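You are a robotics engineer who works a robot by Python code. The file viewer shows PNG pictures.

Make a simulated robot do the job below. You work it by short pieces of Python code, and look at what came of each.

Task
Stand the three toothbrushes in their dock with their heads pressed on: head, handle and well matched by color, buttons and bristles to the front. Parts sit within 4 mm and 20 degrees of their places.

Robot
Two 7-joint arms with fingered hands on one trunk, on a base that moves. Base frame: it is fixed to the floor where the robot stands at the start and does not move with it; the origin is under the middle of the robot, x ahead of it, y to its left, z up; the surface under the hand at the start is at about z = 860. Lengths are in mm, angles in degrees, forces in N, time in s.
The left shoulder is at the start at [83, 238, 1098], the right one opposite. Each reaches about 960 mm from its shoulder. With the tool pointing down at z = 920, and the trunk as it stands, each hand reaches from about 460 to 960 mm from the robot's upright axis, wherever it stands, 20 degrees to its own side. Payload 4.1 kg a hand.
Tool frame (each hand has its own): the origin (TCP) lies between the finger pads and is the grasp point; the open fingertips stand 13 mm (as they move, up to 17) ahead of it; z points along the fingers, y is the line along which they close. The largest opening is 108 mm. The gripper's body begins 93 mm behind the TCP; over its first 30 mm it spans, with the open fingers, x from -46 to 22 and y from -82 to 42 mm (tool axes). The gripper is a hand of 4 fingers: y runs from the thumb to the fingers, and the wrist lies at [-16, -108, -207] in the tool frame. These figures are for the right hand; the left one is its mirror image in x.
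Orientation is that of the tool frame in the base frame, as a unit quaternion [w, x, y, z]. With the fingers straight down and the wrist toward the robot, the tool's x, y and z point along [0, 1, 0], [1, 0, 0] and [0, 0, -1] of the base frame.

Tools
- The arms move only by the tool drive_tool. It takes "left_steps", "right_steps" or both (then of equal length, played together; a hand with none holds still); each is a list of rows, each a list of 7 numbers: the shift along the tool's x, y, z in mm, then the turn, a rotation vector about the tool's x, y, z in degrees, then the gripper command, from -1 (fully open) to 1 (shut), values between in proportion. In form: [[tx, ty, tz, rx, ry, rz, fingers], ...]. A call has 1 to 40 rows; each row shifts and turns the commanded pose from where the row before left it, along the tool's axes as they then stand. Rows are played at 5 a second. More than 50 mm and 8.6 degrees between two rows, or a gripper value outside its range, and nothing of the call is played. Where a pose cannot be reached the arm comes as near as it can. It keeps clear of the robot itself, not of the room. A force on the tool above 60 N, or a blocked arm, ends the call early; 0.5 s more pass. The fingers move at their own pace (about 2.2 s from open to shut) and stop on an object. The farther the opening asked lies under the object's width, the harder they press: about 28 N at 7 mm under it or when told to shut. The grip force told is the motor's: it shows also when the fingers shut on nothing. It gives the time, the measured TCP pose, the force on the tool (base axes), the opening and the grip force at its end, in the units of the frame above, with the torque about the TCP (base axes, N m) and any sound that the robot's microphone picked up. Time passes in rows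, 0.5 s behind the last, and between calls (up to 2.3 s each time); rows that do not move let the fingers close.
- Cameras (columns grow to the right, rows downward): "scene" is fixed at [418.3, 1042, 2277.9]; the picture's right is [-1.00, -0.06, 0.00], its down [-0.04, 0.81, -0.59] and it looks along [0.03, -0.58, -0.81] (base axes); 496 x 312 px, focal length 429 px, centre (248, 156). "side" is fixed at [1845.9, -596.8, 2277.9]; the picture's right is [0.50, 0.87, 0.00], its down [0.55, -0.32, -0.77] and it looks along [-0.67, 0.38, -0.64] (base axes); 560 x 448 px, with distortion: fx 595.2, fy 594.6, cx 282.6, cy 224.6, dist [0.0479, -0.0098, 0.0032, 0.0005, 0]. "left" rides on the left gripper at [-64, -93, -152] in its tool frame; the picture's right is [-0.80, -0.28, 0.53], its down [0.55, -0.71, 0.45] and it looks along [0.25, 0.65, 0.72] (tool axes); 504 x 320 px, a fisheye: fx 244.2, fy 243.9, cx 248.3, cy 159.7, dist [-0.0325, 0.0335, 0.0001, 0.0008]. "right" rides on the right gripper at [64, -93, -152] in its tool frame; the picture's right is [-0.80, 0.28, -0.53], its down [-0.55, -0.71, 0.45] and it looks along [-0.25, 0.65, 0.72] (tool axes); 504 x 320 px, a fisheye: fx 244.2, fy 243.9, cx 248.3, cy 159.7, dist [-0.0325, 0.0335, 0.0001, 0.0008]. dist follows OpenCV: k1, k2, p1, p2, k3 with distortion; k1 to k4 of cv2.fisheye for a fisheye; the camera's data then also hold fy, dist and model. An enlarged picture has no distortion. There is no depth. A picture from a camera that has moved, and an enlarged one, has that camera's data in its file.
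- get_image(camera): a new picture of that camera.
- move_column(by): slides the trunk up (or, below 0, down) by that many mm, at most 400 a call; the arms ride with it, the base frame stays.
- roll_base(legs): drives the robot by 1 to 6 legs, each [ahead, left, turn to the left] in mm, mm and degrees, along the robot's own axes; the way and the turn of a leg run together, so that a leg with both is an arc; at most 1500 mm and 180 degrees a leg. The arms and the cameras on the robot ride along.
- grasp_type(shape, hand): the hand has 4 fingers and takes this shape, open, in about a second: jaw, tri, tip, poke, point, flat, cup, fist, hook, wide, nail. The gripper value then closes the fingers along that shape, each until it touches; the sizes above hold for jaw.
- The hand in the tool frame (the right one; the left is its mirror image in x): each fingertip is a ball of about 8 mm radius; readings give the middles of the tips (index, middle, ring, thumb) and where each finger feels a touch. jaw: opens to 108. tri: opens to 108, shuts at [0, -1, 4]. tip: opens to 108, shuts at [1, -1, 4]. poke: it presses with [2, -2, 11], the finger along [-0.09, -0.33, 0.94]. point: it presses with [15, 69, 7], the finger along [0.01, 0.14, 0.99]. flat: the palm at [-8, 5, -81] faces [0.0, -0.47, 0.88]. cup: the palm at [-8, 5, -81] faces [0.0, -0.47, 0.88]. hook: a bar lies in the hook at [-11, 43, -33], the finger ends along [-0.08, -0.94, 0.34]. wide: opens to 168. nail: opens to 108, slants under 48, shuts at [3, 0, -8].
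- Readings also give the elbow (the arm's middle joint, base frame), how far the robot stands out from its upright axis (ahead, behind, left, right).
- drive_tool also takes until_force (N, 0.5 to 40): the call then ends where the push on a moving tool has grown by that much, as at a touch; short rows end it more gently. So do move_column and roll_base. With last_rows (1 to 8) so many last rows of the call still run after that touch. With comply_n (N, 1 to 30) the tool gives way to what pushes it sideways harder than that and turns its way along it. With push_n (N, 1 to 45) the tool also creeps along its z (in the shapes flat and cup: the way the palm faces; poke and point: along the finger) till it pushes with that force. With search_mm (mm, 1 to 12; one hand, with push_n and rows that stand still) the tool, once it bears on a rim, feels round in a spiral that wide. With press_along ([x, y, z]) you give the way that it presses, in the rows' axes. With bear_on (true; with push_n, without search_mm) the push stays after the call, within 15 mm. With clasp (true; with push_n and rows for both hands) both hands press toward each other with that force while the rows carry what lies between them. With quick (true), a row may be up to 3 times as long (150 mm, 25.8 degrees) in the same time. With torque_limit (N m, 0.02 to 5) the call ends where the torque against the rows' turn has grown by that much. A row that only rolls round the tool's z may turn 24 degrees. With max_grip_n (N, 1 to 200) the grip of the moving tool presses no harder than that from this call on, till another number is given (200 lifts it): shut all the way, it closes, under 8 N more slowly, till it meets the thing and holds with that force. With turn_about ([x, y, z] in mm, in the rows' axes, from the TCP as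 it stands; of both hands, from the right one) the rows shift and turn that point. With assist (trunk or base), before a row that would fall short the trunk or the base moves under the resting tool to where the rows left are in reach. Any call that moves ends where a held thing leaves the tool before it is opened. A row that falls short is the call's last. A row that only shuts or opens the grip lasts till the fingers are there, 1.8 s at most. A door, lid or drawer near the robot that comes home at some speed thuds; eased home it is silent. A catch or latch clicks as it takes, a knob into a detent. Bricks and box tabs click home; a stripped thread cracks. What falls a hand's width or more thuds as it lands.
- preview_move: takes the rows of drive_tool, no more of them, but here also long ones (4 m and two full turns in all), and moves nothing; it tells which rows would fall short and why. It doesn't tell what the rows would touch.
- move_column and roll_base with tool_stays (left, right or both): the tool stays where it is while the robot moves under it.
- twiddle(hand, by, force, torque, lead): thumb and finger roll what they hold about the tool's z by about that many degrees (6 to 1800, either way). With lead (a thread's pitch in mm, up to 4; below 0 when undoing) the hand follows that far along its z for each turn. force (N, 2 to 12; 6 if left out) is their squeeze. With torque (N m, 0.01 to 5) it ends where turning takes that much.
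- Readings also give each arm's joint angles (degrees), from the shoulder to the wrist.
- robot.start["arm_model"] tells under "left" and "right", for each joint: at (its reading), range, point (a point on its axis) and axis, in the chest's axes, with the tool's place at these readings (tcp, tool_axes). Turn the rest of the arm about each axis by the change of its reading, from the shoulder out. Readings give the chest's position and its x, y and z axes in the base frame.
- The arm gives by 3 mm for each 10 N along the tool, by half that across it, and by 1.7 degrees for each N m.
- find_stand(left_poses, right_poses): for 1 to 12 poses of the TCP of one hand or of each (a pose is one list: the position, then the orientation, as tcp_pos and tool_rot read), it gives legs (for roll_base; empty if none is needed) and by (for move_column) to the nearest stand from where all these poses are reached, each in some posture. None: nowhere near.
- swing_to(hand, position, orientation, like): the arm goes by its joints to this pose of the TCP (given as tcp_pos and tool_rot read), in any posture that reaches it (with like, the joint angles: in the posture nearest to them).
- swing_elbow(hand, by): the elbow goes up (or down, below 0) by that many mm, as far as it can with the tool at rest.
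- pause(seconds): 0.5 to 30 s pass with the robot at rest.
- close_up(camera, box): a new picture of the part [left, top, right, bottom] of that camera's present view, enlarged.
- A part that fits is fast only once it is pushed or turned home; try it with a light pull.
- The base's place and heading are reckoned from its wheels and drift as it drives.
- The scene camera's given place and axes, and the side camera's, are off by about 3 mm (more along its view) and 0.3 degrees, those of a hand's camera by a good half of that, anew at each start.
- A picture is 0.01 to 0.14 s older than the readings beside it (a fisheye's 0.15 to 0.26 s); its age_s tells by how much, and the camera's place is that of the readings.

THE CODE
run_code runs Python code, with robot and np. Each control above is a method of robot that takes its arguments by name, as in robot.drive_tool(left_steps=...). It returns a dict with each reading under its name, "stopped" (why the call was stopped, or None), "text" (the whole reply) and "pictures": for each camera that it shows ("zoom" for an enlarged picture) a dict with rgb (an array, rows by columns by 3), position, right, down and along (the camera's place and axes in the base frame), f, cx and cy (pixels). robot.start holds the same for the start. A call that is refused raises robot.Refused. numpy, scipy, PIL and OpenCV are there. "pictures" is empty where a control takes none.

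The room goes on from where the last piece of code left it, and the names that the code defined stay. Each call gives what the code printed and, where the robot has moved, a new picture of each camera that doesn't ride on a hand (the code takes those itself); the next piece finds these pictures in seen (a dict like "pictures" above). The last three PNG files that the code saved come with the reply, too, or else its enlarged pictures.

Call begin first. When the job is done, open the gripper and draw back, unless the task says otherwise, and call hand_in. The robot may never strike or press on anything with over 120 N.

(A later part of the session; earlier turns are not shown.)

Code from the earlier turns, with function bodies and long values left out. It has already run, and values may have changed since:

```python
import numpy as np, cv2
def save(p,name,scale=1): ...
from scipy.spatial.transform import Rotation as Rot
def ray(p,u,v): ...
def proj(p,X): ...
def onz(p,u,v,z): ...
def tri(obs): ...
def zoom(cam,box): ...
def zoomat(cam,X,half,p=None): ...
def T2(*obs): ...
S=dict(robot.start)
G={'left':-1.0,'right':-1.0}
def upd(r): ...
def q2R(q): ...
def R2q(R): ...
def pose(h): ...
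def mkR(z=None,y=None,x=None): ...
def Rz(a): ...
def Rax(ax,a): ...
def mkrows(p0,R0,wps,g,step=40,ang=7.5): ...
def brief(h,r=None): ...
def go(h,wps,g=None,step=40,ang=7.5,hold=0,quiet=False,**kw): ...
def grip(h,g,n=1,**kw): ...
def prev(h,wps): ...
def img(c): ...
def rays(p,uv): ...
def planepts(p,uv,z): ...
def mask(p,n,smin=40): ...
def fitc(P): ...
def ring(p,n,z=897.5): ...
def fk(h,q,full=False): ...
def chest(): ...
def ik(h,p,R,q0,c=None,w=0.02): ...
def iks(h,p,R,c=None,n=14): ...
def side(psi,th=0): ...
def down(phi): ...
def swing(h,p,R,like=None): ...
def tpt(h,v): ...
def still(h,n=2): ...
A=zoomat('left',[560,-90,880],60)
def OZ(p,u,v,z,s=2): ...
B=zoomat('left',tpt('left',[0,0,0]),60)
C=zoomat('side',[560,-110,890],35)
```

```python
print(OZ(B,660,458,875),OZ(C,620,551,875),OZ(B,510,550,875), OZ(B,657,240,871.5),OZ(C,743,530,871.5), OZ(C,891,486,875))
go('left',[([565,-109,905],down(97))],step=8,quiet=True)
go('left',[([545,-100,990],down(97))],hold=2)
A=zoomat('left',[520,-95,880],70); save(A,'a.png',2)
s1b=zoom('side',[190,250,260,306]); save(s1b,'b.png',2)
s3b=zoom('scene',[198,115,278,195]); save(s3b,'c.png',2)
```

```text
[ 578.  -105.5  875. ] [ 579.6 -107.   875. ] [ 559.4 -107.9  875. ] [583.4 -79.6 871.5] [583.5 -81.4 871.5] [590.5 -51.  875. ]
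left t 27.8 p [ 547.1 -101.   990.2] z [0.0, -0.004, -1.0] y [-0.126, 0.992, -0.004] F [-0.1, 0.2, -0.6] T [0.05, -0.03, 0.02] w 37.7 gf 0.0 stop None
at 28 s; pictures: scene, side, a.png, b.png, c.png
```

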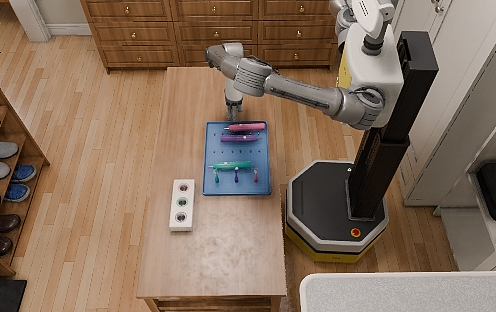

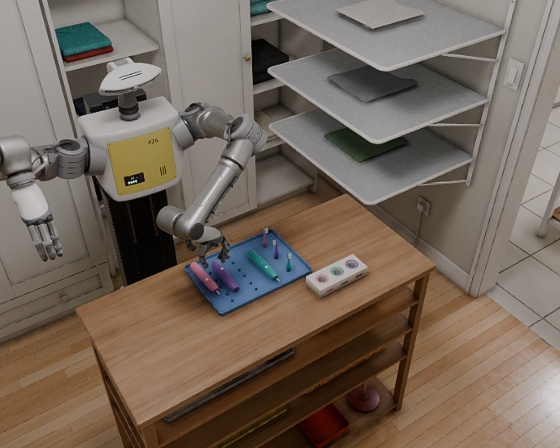

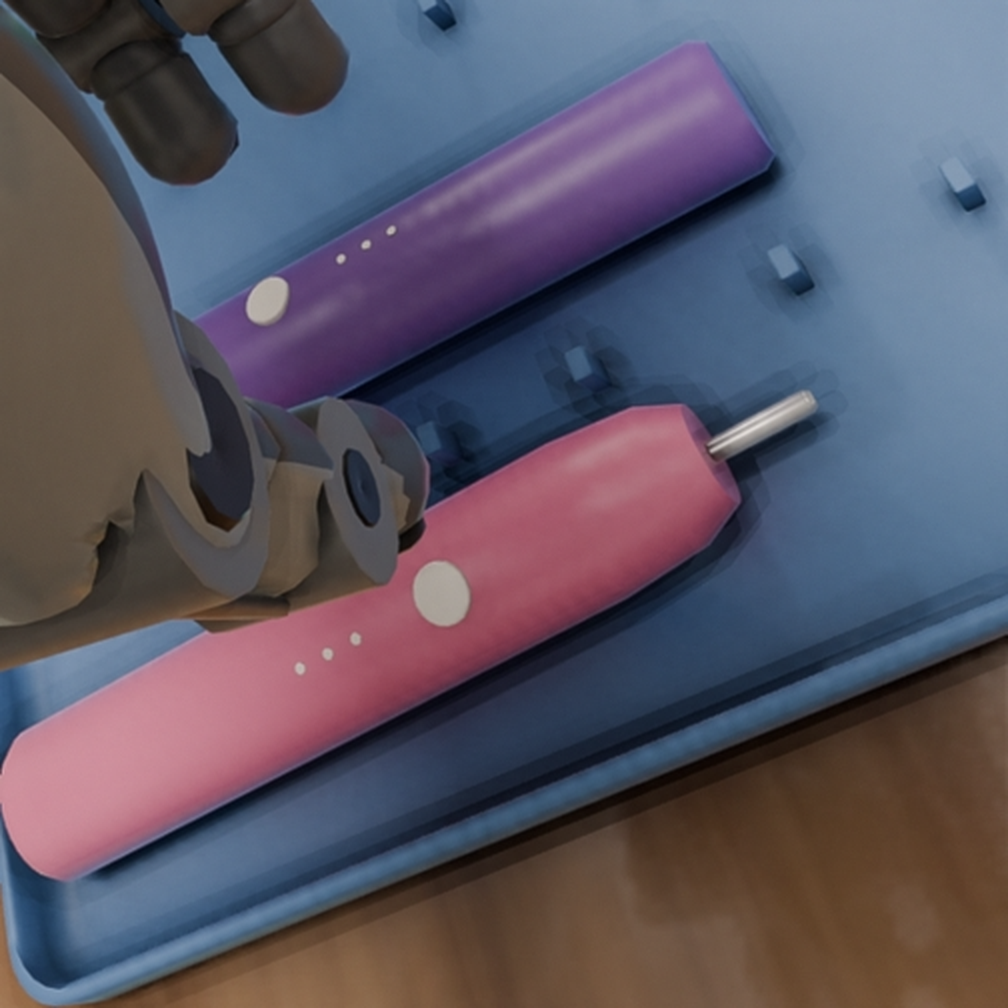

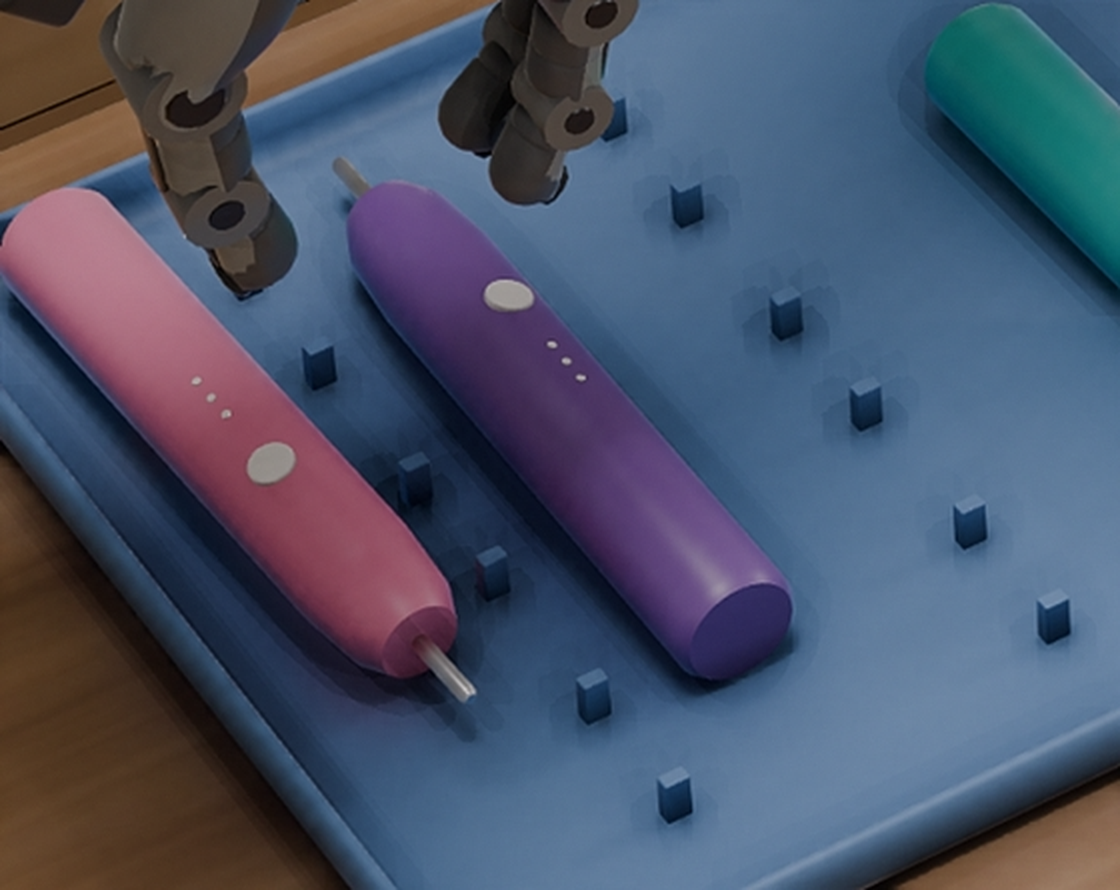

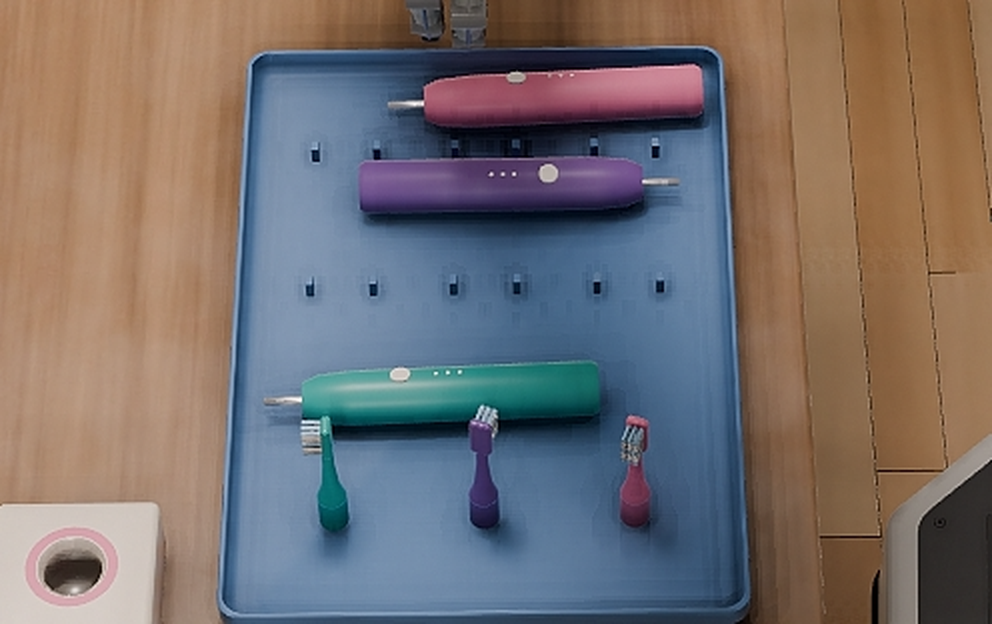

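```python
p0=np.array([566.1,-107.8,888.5]); R0=mkR(z=[0.002,0.008,-1],y=[-0.118,0.993,0.008])
for n,b_,c_ in [('thumbIP',(568,792),(429,507)),('idxDIP',(456,87),(771,403)),('thumbMP',(390,745),(398,408))]:
    X,e=T2((B,*b_),(C,*c_)); print(n,R0.T@(X-p0),e)
print('pink tip',T2((A,810,401),(s1b,470,692),(s3b,389,106)),'btn',T2((A,441,593),(s1b,271,462),(s3b,516,77)),'sh',T2((A,714,450),(s1b,419,643),(s3b,424,104)))
print('A only',OZ(A,810,401,875.5),OZ(A,714,450,875.5),OZ(A,441,593,889.3),OZ(A,267,300,889))
def cylfit(p,n,z=875.5,rad=14,xr=None,excl=None):
    # silhouette edges of a lying handle -> axis line
    m=mask(p,n,60); m=cv2.morphologyEx(m,cv2.MORPH_CLOSE,np.ones((5,5),np.uint8))
    cs,_=cv2.findContours(m,cv2.RETR_EXTERNAL,cv2.CHAIN_APPROX_NONE); c=max(cs,key=cv2.contourArea)[:,0,:]
    P=planepts(p,c,z); return P
for p,nm in ((s1b,'side'),(s3b,'scene'),(A,'hand')):
    P=cylfit(p,'pink')
    for x in (430,460,490,520):
        q=P[np.abs(P[:,0]-x)<1.5]
        if len(q): print(nm,x,round(q[:,1].min(),1),round(q[:,1].max(),1),round((q[:,1].min()+q[:,1].max())/2,1))
```

```text
thumbIP [ -1.6 -35.7 -11.9] [0.7, 0.7]
idxDIP [-15.1  36.4  -9. ] [0.9, 0.9]
thumbMP [ -7.4 -42.6 -49.2] [0.7, 0.7]
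pink tip (array([ 580.8, -106.4,  876. ]), [0.4, 1.2, 1.6]) btn (array([ 512.7, -118.8,  889.6]), [0.5, 0.9, 1.2]) sh (array([ 562.4, -108.9,  875.6]), [0.5, 1.4, 1.2])
A only [ 580.5 -106.4  875.5] [ 562.2 -108.4  875.5] [ 512.1 -118.6  889.3] [490.3 -54.2 889. ]
side 430 -138.2 -110.4 -124.3
side 460 -134.7 -106.7 -120.7
side 490 -131.4 -102.9 -117.2
side 520 -128.3 -99.0 -113.7
scene 430 -140.8 -109.6 -125.2
scene 460 -139.1 -105.1 -122.1
scene 490 -136.0 -102.0 -119.0
scene 520 -132.9 -97.6 -115.3
hand 430 -137.9 -110.1 -124.0
hand 460 -134.5 -107.7 -121.1
hand 490 -131.2 -109.9 -120.6
hand 520 -127.9 -98.5 -113.2
at 28 s; pictures: none, as the robot has not moved
```

```python
def fine(h,p,R,tol=0.7,n=3,**kw):
    for i in range(n):
        pc,Rc=pose(h)
        if np.linalg.norm(pc-p)<tol and np.degrees(np.linalg.norm(Rot.from_matrix(Rc.T@R).as_rotvec()))<0.5: break
        r=go(h,[(p,R)],hold=1,quiet=True,**kw)
        if r['stopped']: break
    brief(h)
Rp=down(94.3)
go('left',[([527,-55,930],Rp)],g=0.29,step=25,hold=2)
fine('left',np.array([527,-55,905.]),Rp)
B=zoomat('left',tpt('left',[0,0,15]),60); save(B,'a.png',2)
C=zoomat('side',[527,-60,890],35); save(C,'b.png',2)
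print(S['left_fingertips'])
```

```text
left t 29.2 p [526.3 -53.7 928.8] z [-0.0, 0.004, -1.0] y [-0.074, 0.997, 0.004] F [-0.7, -0.4, 0.4] T [-0.02, 0.0, -0.01] w 37.3 gf 0.1 stop None
left t 31.0 p [526.1 -54.7 904.2] z [0.0, -0.006, -1.0] y [-0.074, 0.997, -0.006] F [0.0, 0.1, 0.4] T [0.01, 0.03, 0.0] w 37.3 gf 0.1 stop None
[[-10.0, 26.7, 4.9], [10.0, 27.4, 4.1], [26.9, -8.4, -59.8], [2.2, -26.8, 3.3]]
at 31 s; pictures: scene, side, a.png, b.png
```

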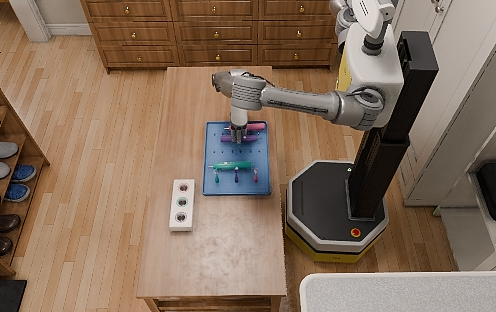

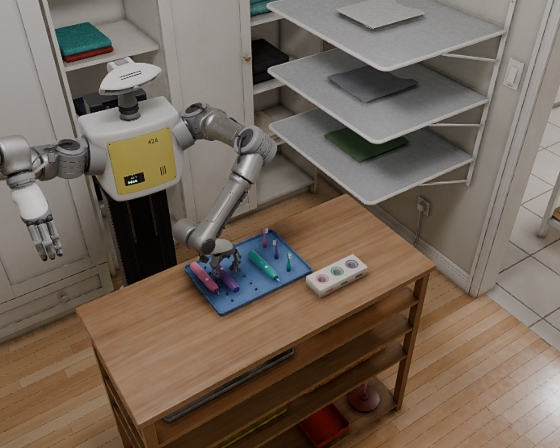

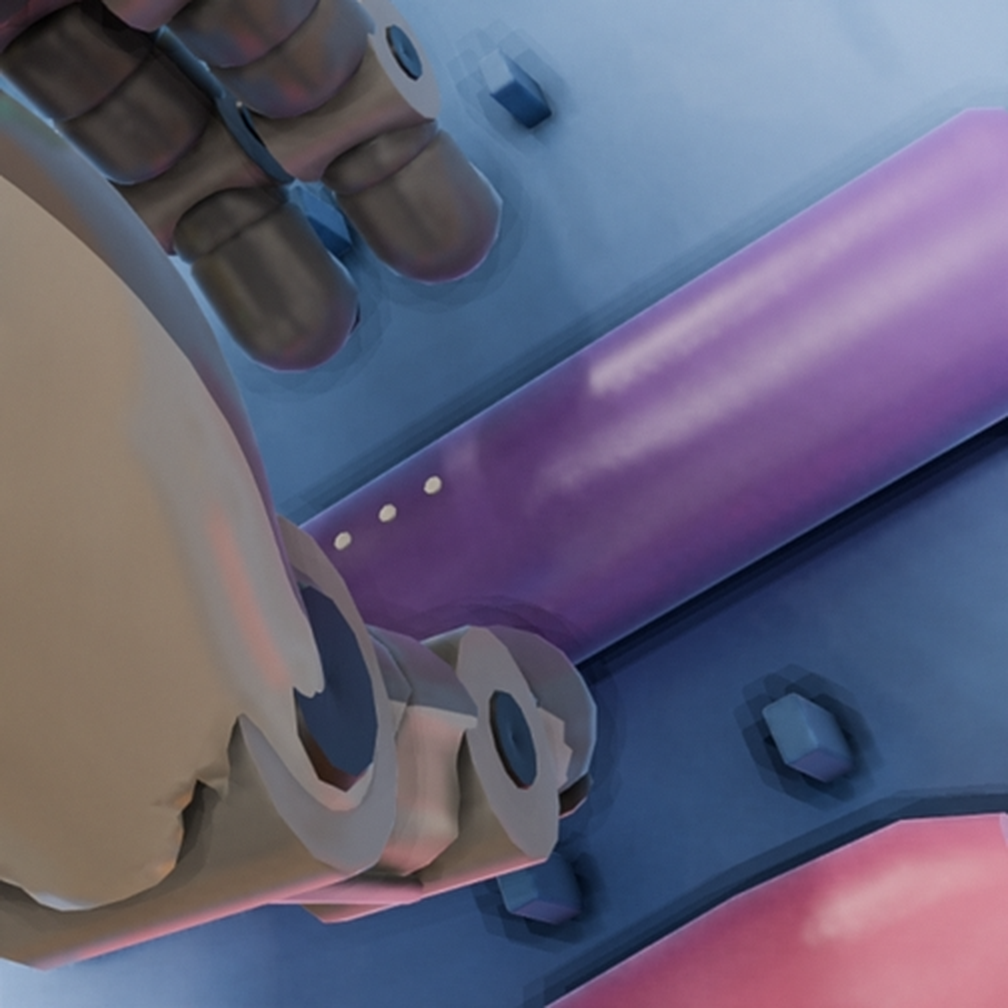

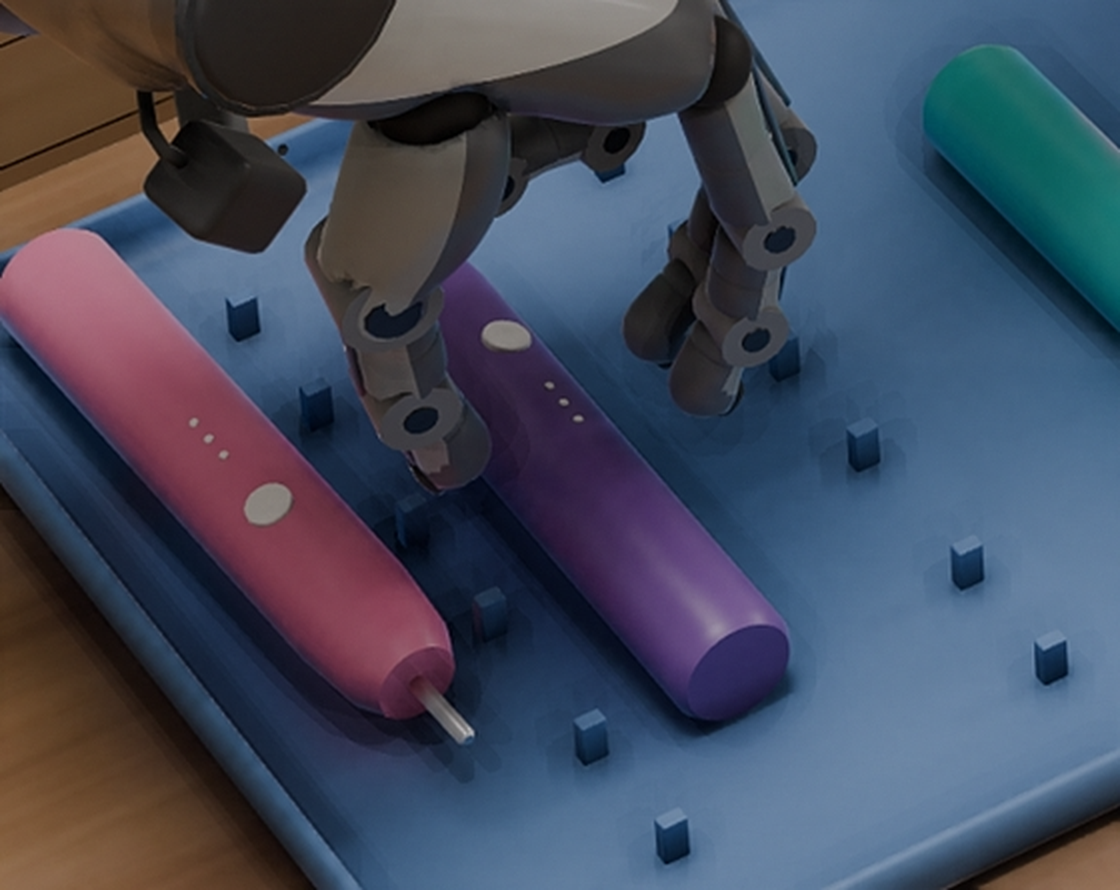

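```python
print(OZ(B,432,485,889),OZ(B,795,720,871.5), OZ(B,583,667,875.5),OZ(B,587,348,875.5))
go('left',[([528,-54.5,879],Rp)],step=5,until_force=4,hold=1)
B=zoomat('left',tpt('left',[0,0,5]),60); save(B,'a.png',2)
C=zoomat('side',[527,-60,890],35); save(C,'b.png',2)
```

```text
[519.3 -52.2 889. ] [542.4 -83.9 871.5] [524.2 -71.6 875.5] [536.1 -38.6 875.5]
left t 32.8 p [528.6 -55.3 879. ] z [0.002, 0.008, -1.0] y [-0.08, 0.997, 0.008] F [-0.2, 0.2, -0.6] T [0.01, 0.02, 0.02] w 37.3 gf 0.0 stop None
at 33 s; pictures: scene, side, a.png, b.png
```

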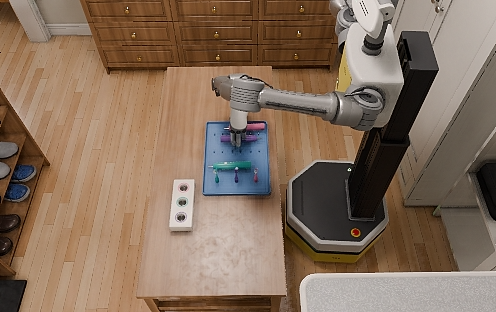

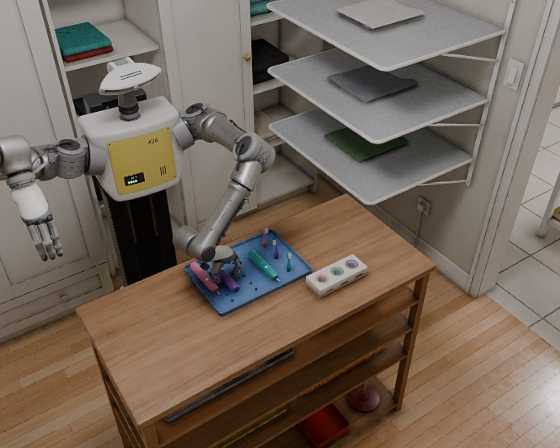

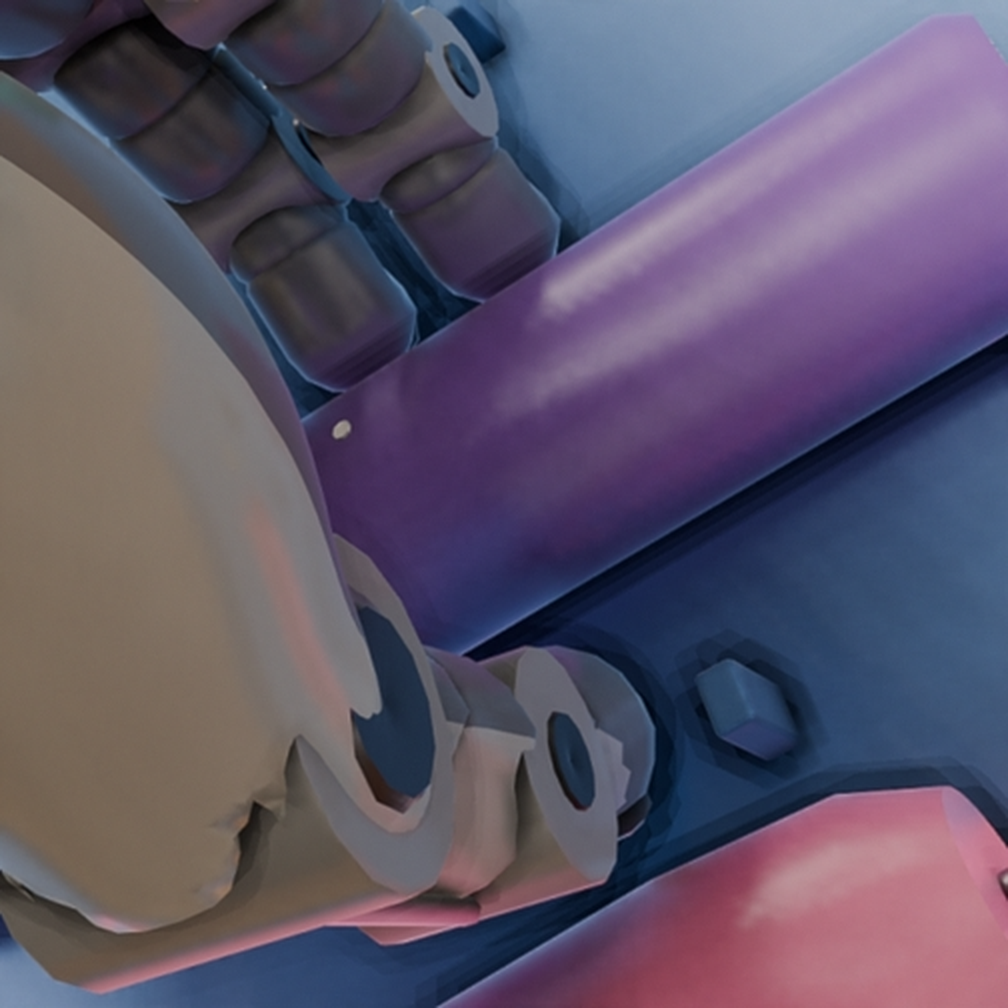

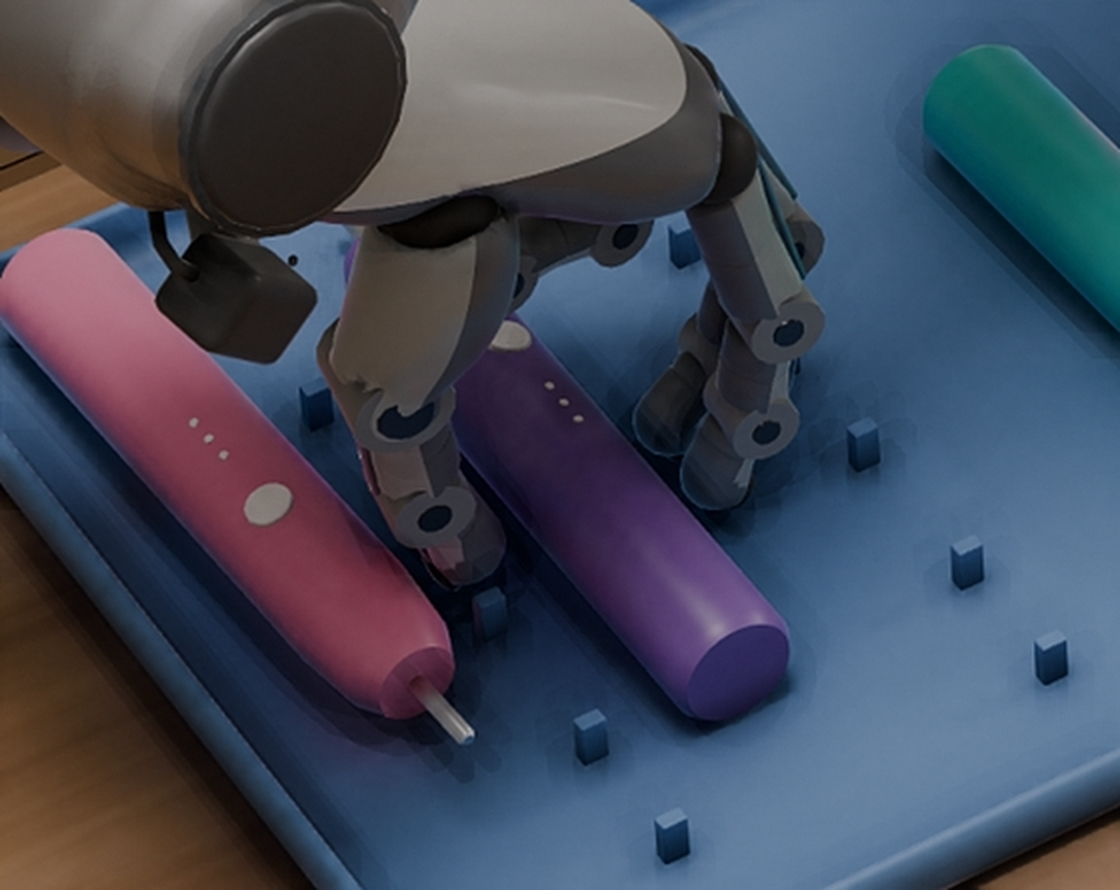

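```python
go('left',[([528.5,-55.3,877.5],Rp)],step=5,until_force=4)
r=grip('left',0.7,n=1,max_grip_n=20); r=still('left',3); brief('left'); print(S['left_fingertips'],S.get('left_touch'))
p,R=pose('left')
go('left',[(p+[0,0,8],R)],step=4,hold=3); print(S.get('left_mean force'))
B=zoomat('left',tpt('left',[0,0,5]),60); save(B,'a.png',2)
C=zoomat('side',[527,-60,890],35); save(C,'b.png',2)
```

```text
left t 33.3 p [529.1 -56.2 877.2] z [0.0, 0.0, -1.0] y [-0.082, 0.997, 0.0] F [0.5, 0.5, 0.4] T [0.0, 0.0, -0.01] w 37.3 gf 0.1 stop None
left t 34.6 p [528.9 -56.3 876.9] z [0.0, 0.0, -1.0] y [-0.082, 0.997, 0.0] F [-0.2, -1.0, -0.5] T [-0.03, 0.01, -0.01] w 23.1 gf 19.9 stop None
left t 35.7 p [529.  -56.3 877. ] z [0.0, 0.0, -1.0] y [-0.082, 0.997, 0.0] F [0.1, 0.2, -0.7] T [0.0, 0.02, -0.02] w 22.0 gf 19.7 stop None
[[-8.8, 17.7, 4.4], [10.7, 18.2, 4.0], [27.3, -4.5, -70.7], [1.4, -18.5, 2.5]] [[-9.3, 13.6, 1.5], [9.9, 14.0, 1.8], None, [0.4, -13.0, 2.5]]
left t 37.2 p [528.6 -54.8 886.1] z [0.0, 0.0, -1.0] y [-0.082, 0.997, 0.0] F [0.2, 0.5, -1.2] T [-0.01, -0.06, 0.02] w 22.3 gf 20.0 stop None
   ['left_touch: [[-8.4, 13.7, 1.9], [10.2, 13.9, 2.2], -, [1.4, -13.3, 2.0]]']
[0.29, 0.23, -1.17]
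at 37 s; pictures: scene, side, a.png, b.png
```

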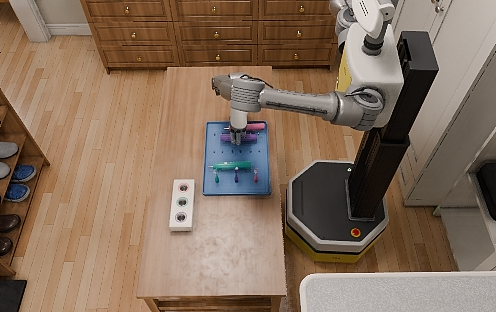

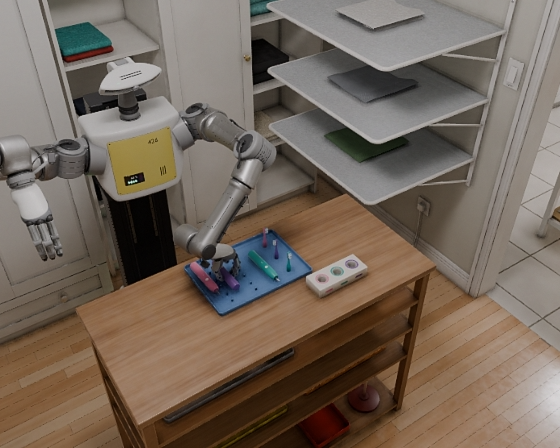

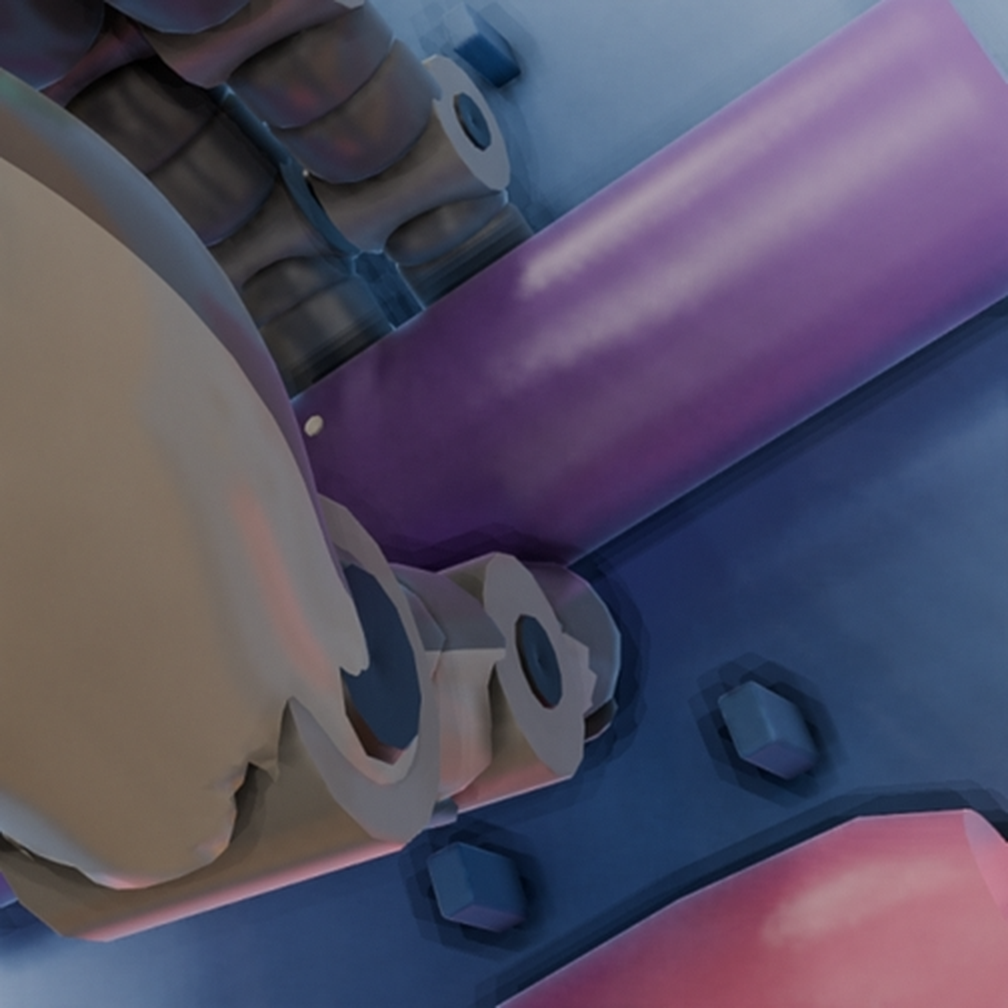

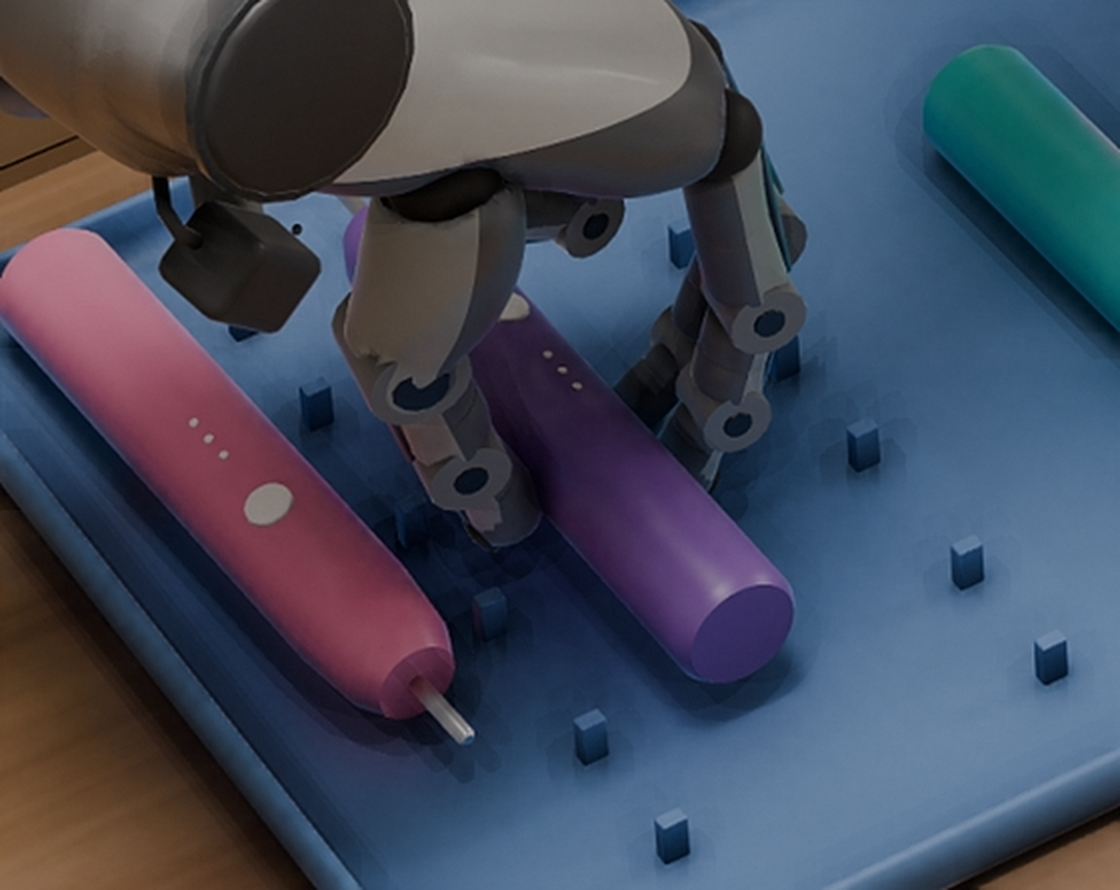

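```python
go('left',[([530,-40.5,885],Rp)],step=8)
go('left',[([530,-40.5,876.5],Rp)],step=3,until_force=2.5,hold=1)
grip('left',0.28,n=3)
p,R=pose('left')
go('left',[(p+[0,0,30],R)],step=10,quiet=True)
go('left',[([500,-117,945],down(97))],hold=2)
B=zoomat('left',[500,-110,885],70); save(B,'a.png',2)
C=zoomat('side',[500,-90,890],35); save(C,'b.png',2)
```

```text
left t 38.1 p [531.4 -40.4 883.9] z [0.002, 0.0, -1.0] y [-0.07, 0.998, -0.0] F [-0.3, 0.5, -1.6] T [-0.01, -0.04, -0.01] w 21.8 gf 20.2 stop None
   ['left_touch: [[-9.2, 13.4, 1.9], [10.2, 13.1, 1.9], -, [0.6, -12.9, 2.0]]']
left t 39.4 p [529.2 -41.5 877.5] z [0.002, 0.0, -1.0] y [-0.07, 0.998, -0.0] F [0.8, 1.1, 0.1] T [-0.01, 0.02, 0.02] w 21.8 gf 20.3 stop None
   ['left_touch: [[-9.0, 14.2, 2.8], [9.1, 14.0, 2.6], -, [0.9, -12.7, 2.1]]']
left t 41.5 p [529.  -41.7 877.8] z [0.002, 0.002, -1.0] y [-0.07, 0.998, 0.002] F [-0.5, -0.3, 1.4] T [0.01, -0.01, 0.03] w 36.1 gf 0.0 stop None
left t 43.7 p [ 500.7 -117.3  944.6] z [-0.008, -0.003, -1.0] y [-0.126, 0.992, -0.001] F [0.4, 0.3, -0.8] T [0.02, 0.03, 0.04] w 39.6 gf 0.0 stop None
at 44 s; pictures: scene, side, a.png, b.png
```

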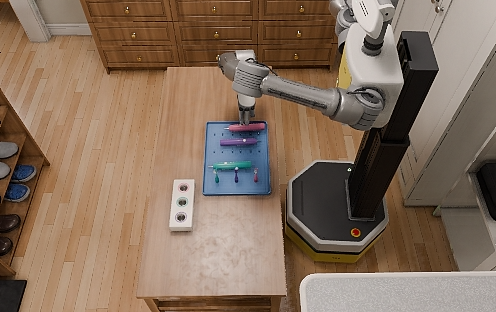

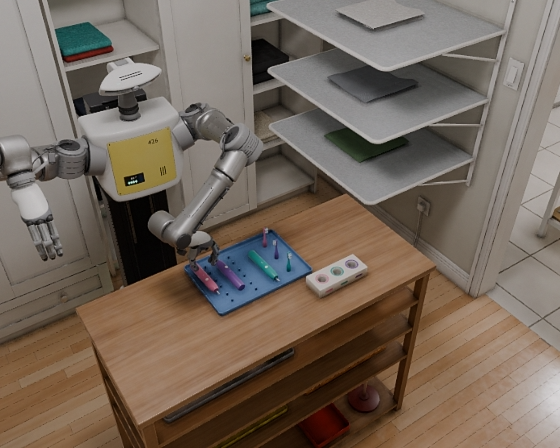

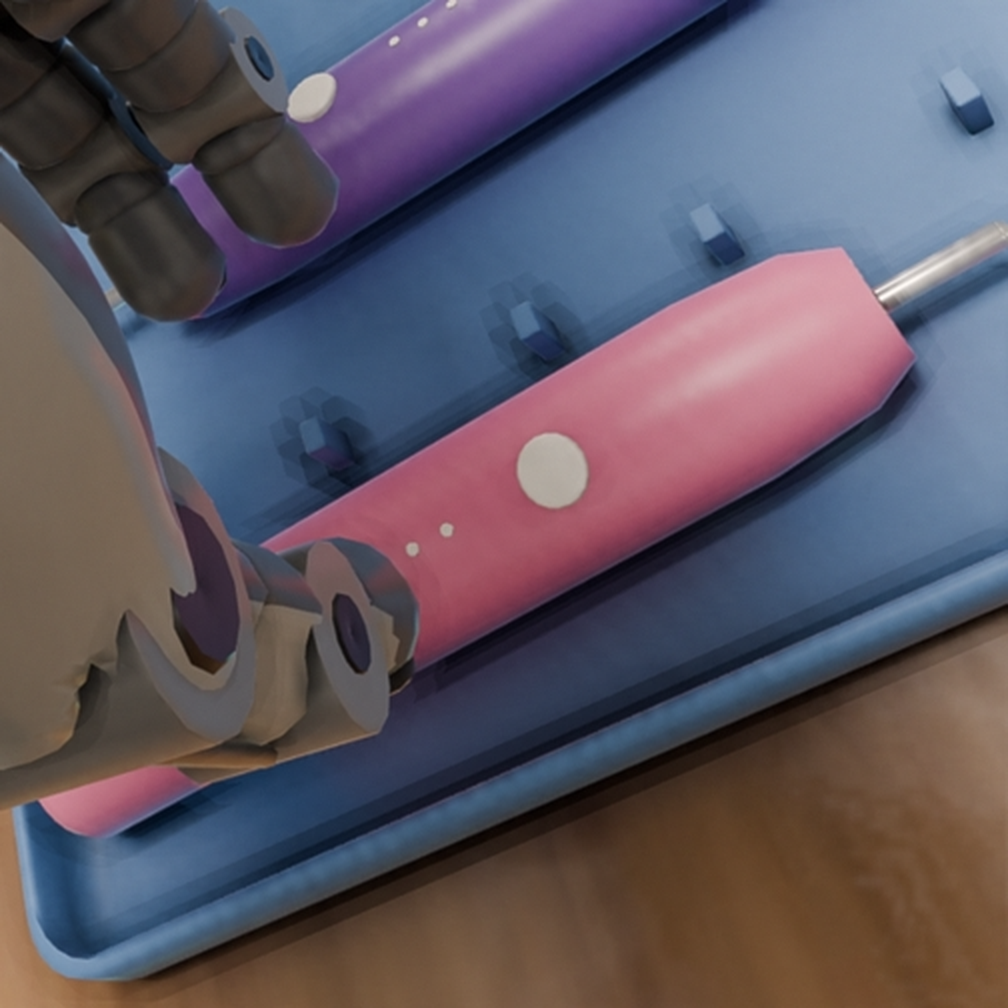

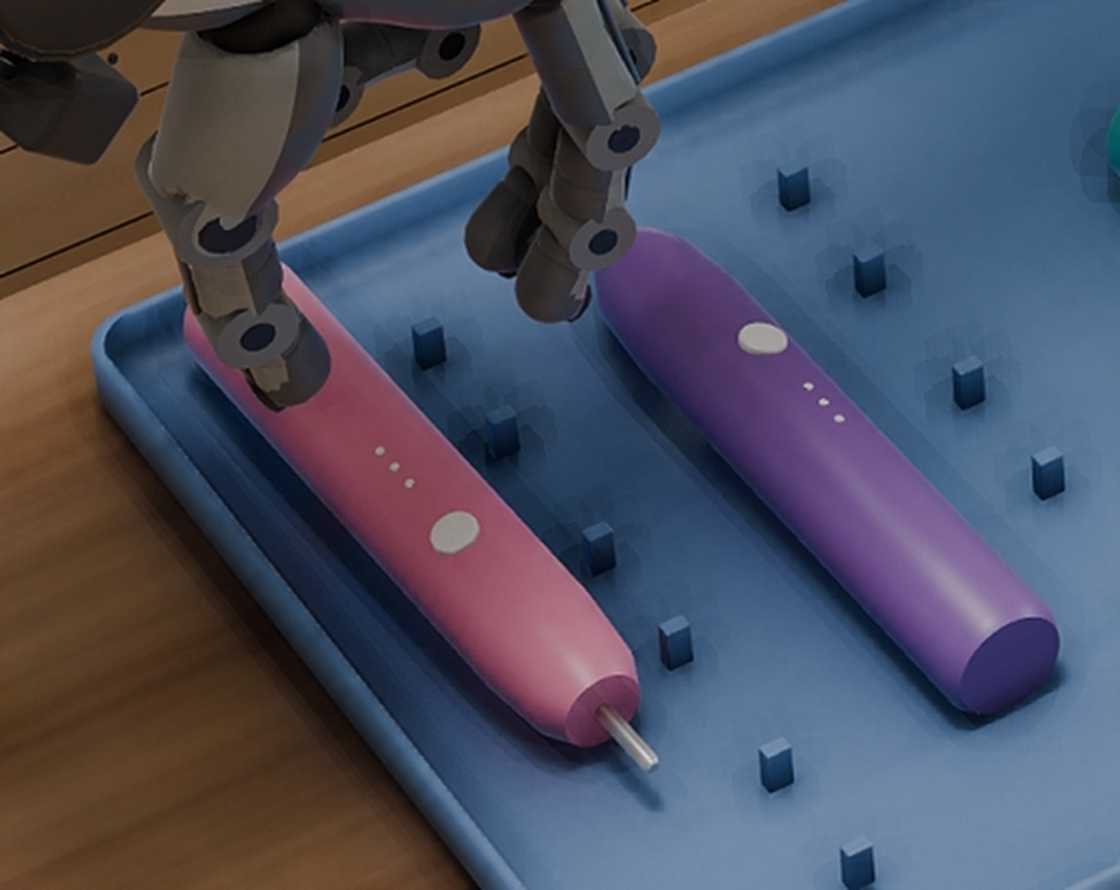

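```python
print('btn',OZ(B,552,470,889.3),'sh',OZ(B,882,300,875.5),'studs',OZ(B,527,315,871.5),OZ(B,315,431,871.5))
def pickR(a_deg,th):
    a=np.array([np.cos(np.radians(a_deg)),np.sin(np.radians(a_deg)),0]); n=np.array([0,0,1.])
    z=-n*np.cos(np.radians(th))-a*np.sin(np.radians(th))
    return mkR(z=z,x=-a),a
Rk,ak=pickR(7.0,10)
tgt=np.array([491.5,-116.7,877.8])
print(prev('left',[(tgt+[0,0,25],Rk),(tgt,Rk)])['text'])
go('left',[(tgt+[0,0,40],Rk)],step=20,hold=1,quiet=True)
fine('left',tgt+[0,0,24],Rk)
B=zoomat('left',tpt('left',[0,0,15]),60); save(B,'a.png',2)
C=zoomat('side',[500,-100,890],35); save(C,'b.png',2)
print([tpt('left',t) for t in S['left_fingertips']], S['left_joint angles'])
```

```text
btn [ 513.4 -117.5  889.3] sh [ 563.2 -107.7  875.5] studs [512.1 -84.7 871.5] [469.9 -87.8 871.5]
every row is in reach
left fingertips at the last pose, as now bent (base frame): [[497.0, -88.0, 873.0], [479.0, -91.0, 876.0], [476.0, -125.0, 942.0], [492.0, -144.0, 876.0]]
left t 46.5 p [ 491.4 -114.7  902.7] z [-0.176, -0.025, -0.984] y [-0.121, 0.993, -0.003] F [-0.3, -0.1, 1.1] T [0.02, -0.06, 0.02] w 39.6 gf 0.1 stop None
[array([497. , -86.8, 897.1]), array([478.1, -88.5, 899.9]), array([ 475.9, -123.2,  965.3]), array([ 492.1, -142.6,  899.4])] [101.6, 22.4, -109.8, 84.1, -69.0, 94.4, -14.3]
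at 47 s; pictures: scene, side, a.png, b.png
```

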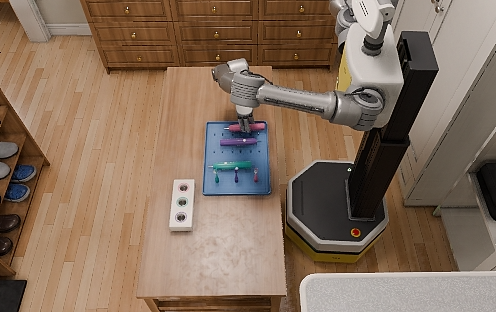

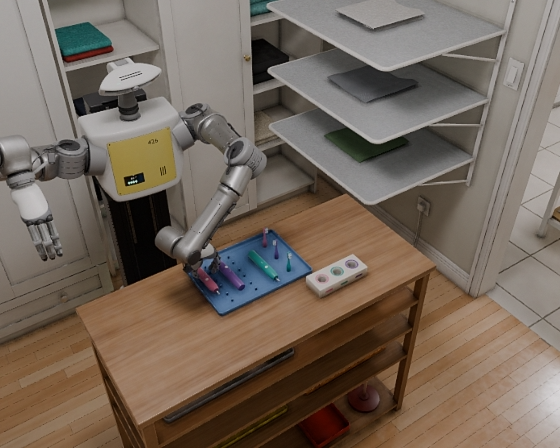

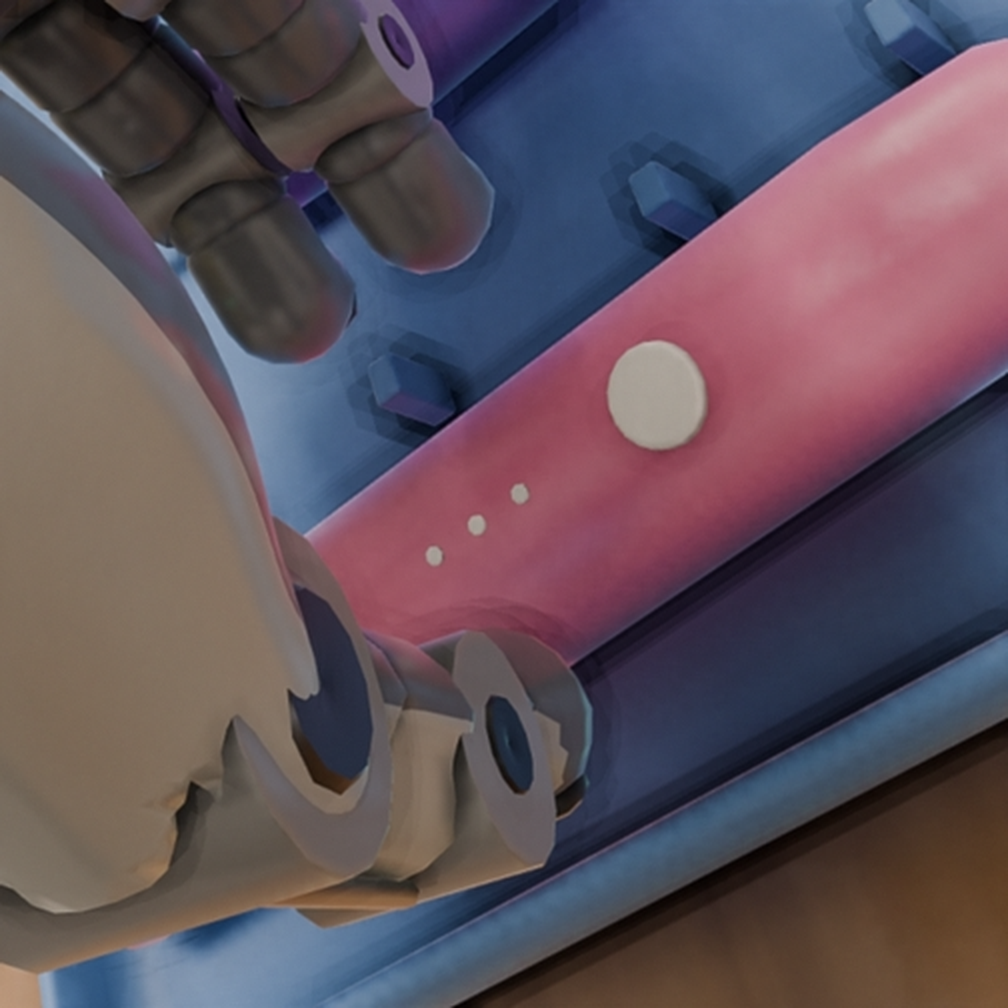

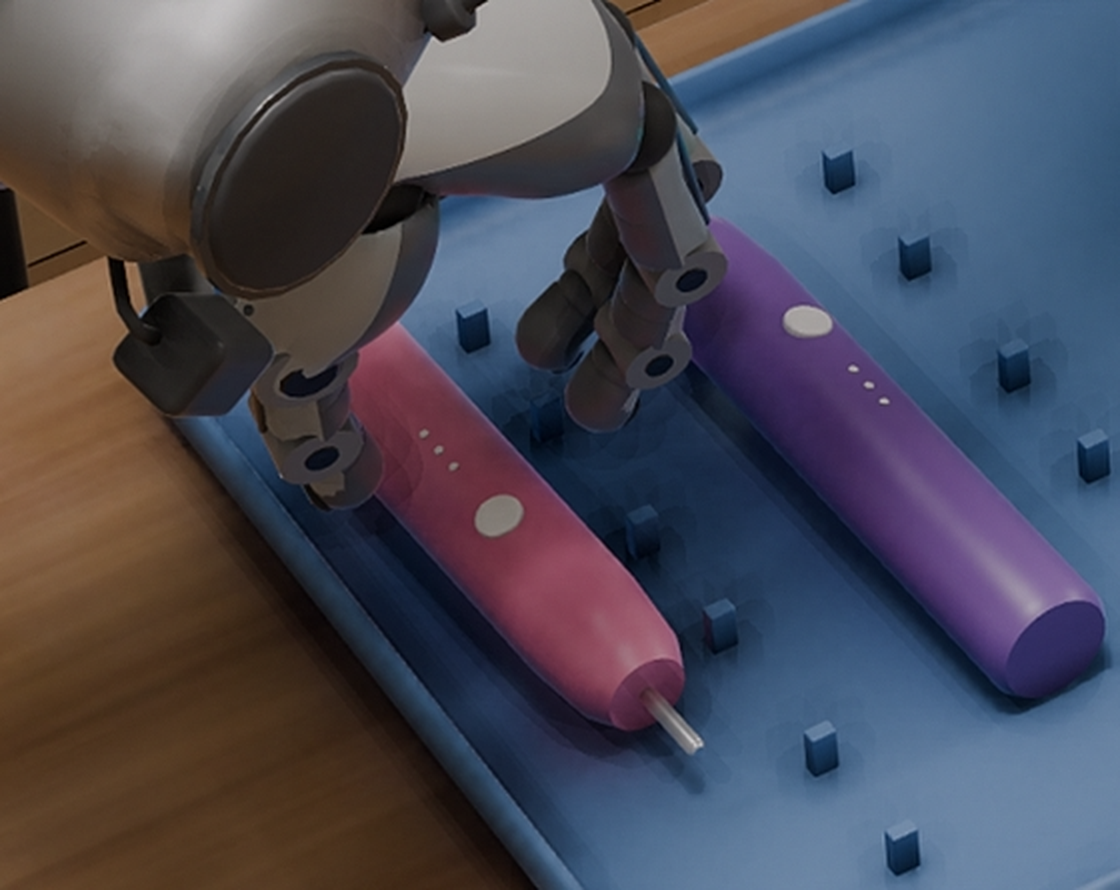

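```python
print('btn',OZ(B,657,395,889.3),'studs',OZ(B,655,183,871.5),OZ(B,395,374,871.5))
tgt=np.array([494,-116,877.8])
r=go('left',[(tgt+[0,0,15],Rk),(tgt,Rk)],step=5,until_force=4,hold=1)
if not r['stopped']:
    r=grip('left',0.7,n=1,max_grip_n=24); r=still('left',3); brief('left'); print(S['left_fingertips'],S.get('left_touch'))
    pick_pose=pose('left')
B=zoomat('left',tpt('left',[-20,0,5]),75); save(B,'a.png',2)
C=zoomat('side',[500,-100,890],35); save(C,'b.png',2)
```

```text
btn [ 510.8 -116.9  889.3] studs [509.4 -84.5 871.5] [467.8 -87.6 871.5]
left t 48.5 p [ 494.2 -115.5  878.8] z [-0.17, -0.022, -0.985] y [-0.122, 0.992, -0.001] F [0.5, 3.3, 1.5] T [-0.06, -0.03, -0.01] w 36.9 gf 0.0 stop stopped in row 7 (left hand): the force on the tool changed by as much as was asked; the commanded pose now lies on the row's line, as far along as the tool got
   ['left_touch: [-, -, -, [2.5, -35.5, 1.8]]']
at 49 s; pictures: scene, side, a.png, b.png
```

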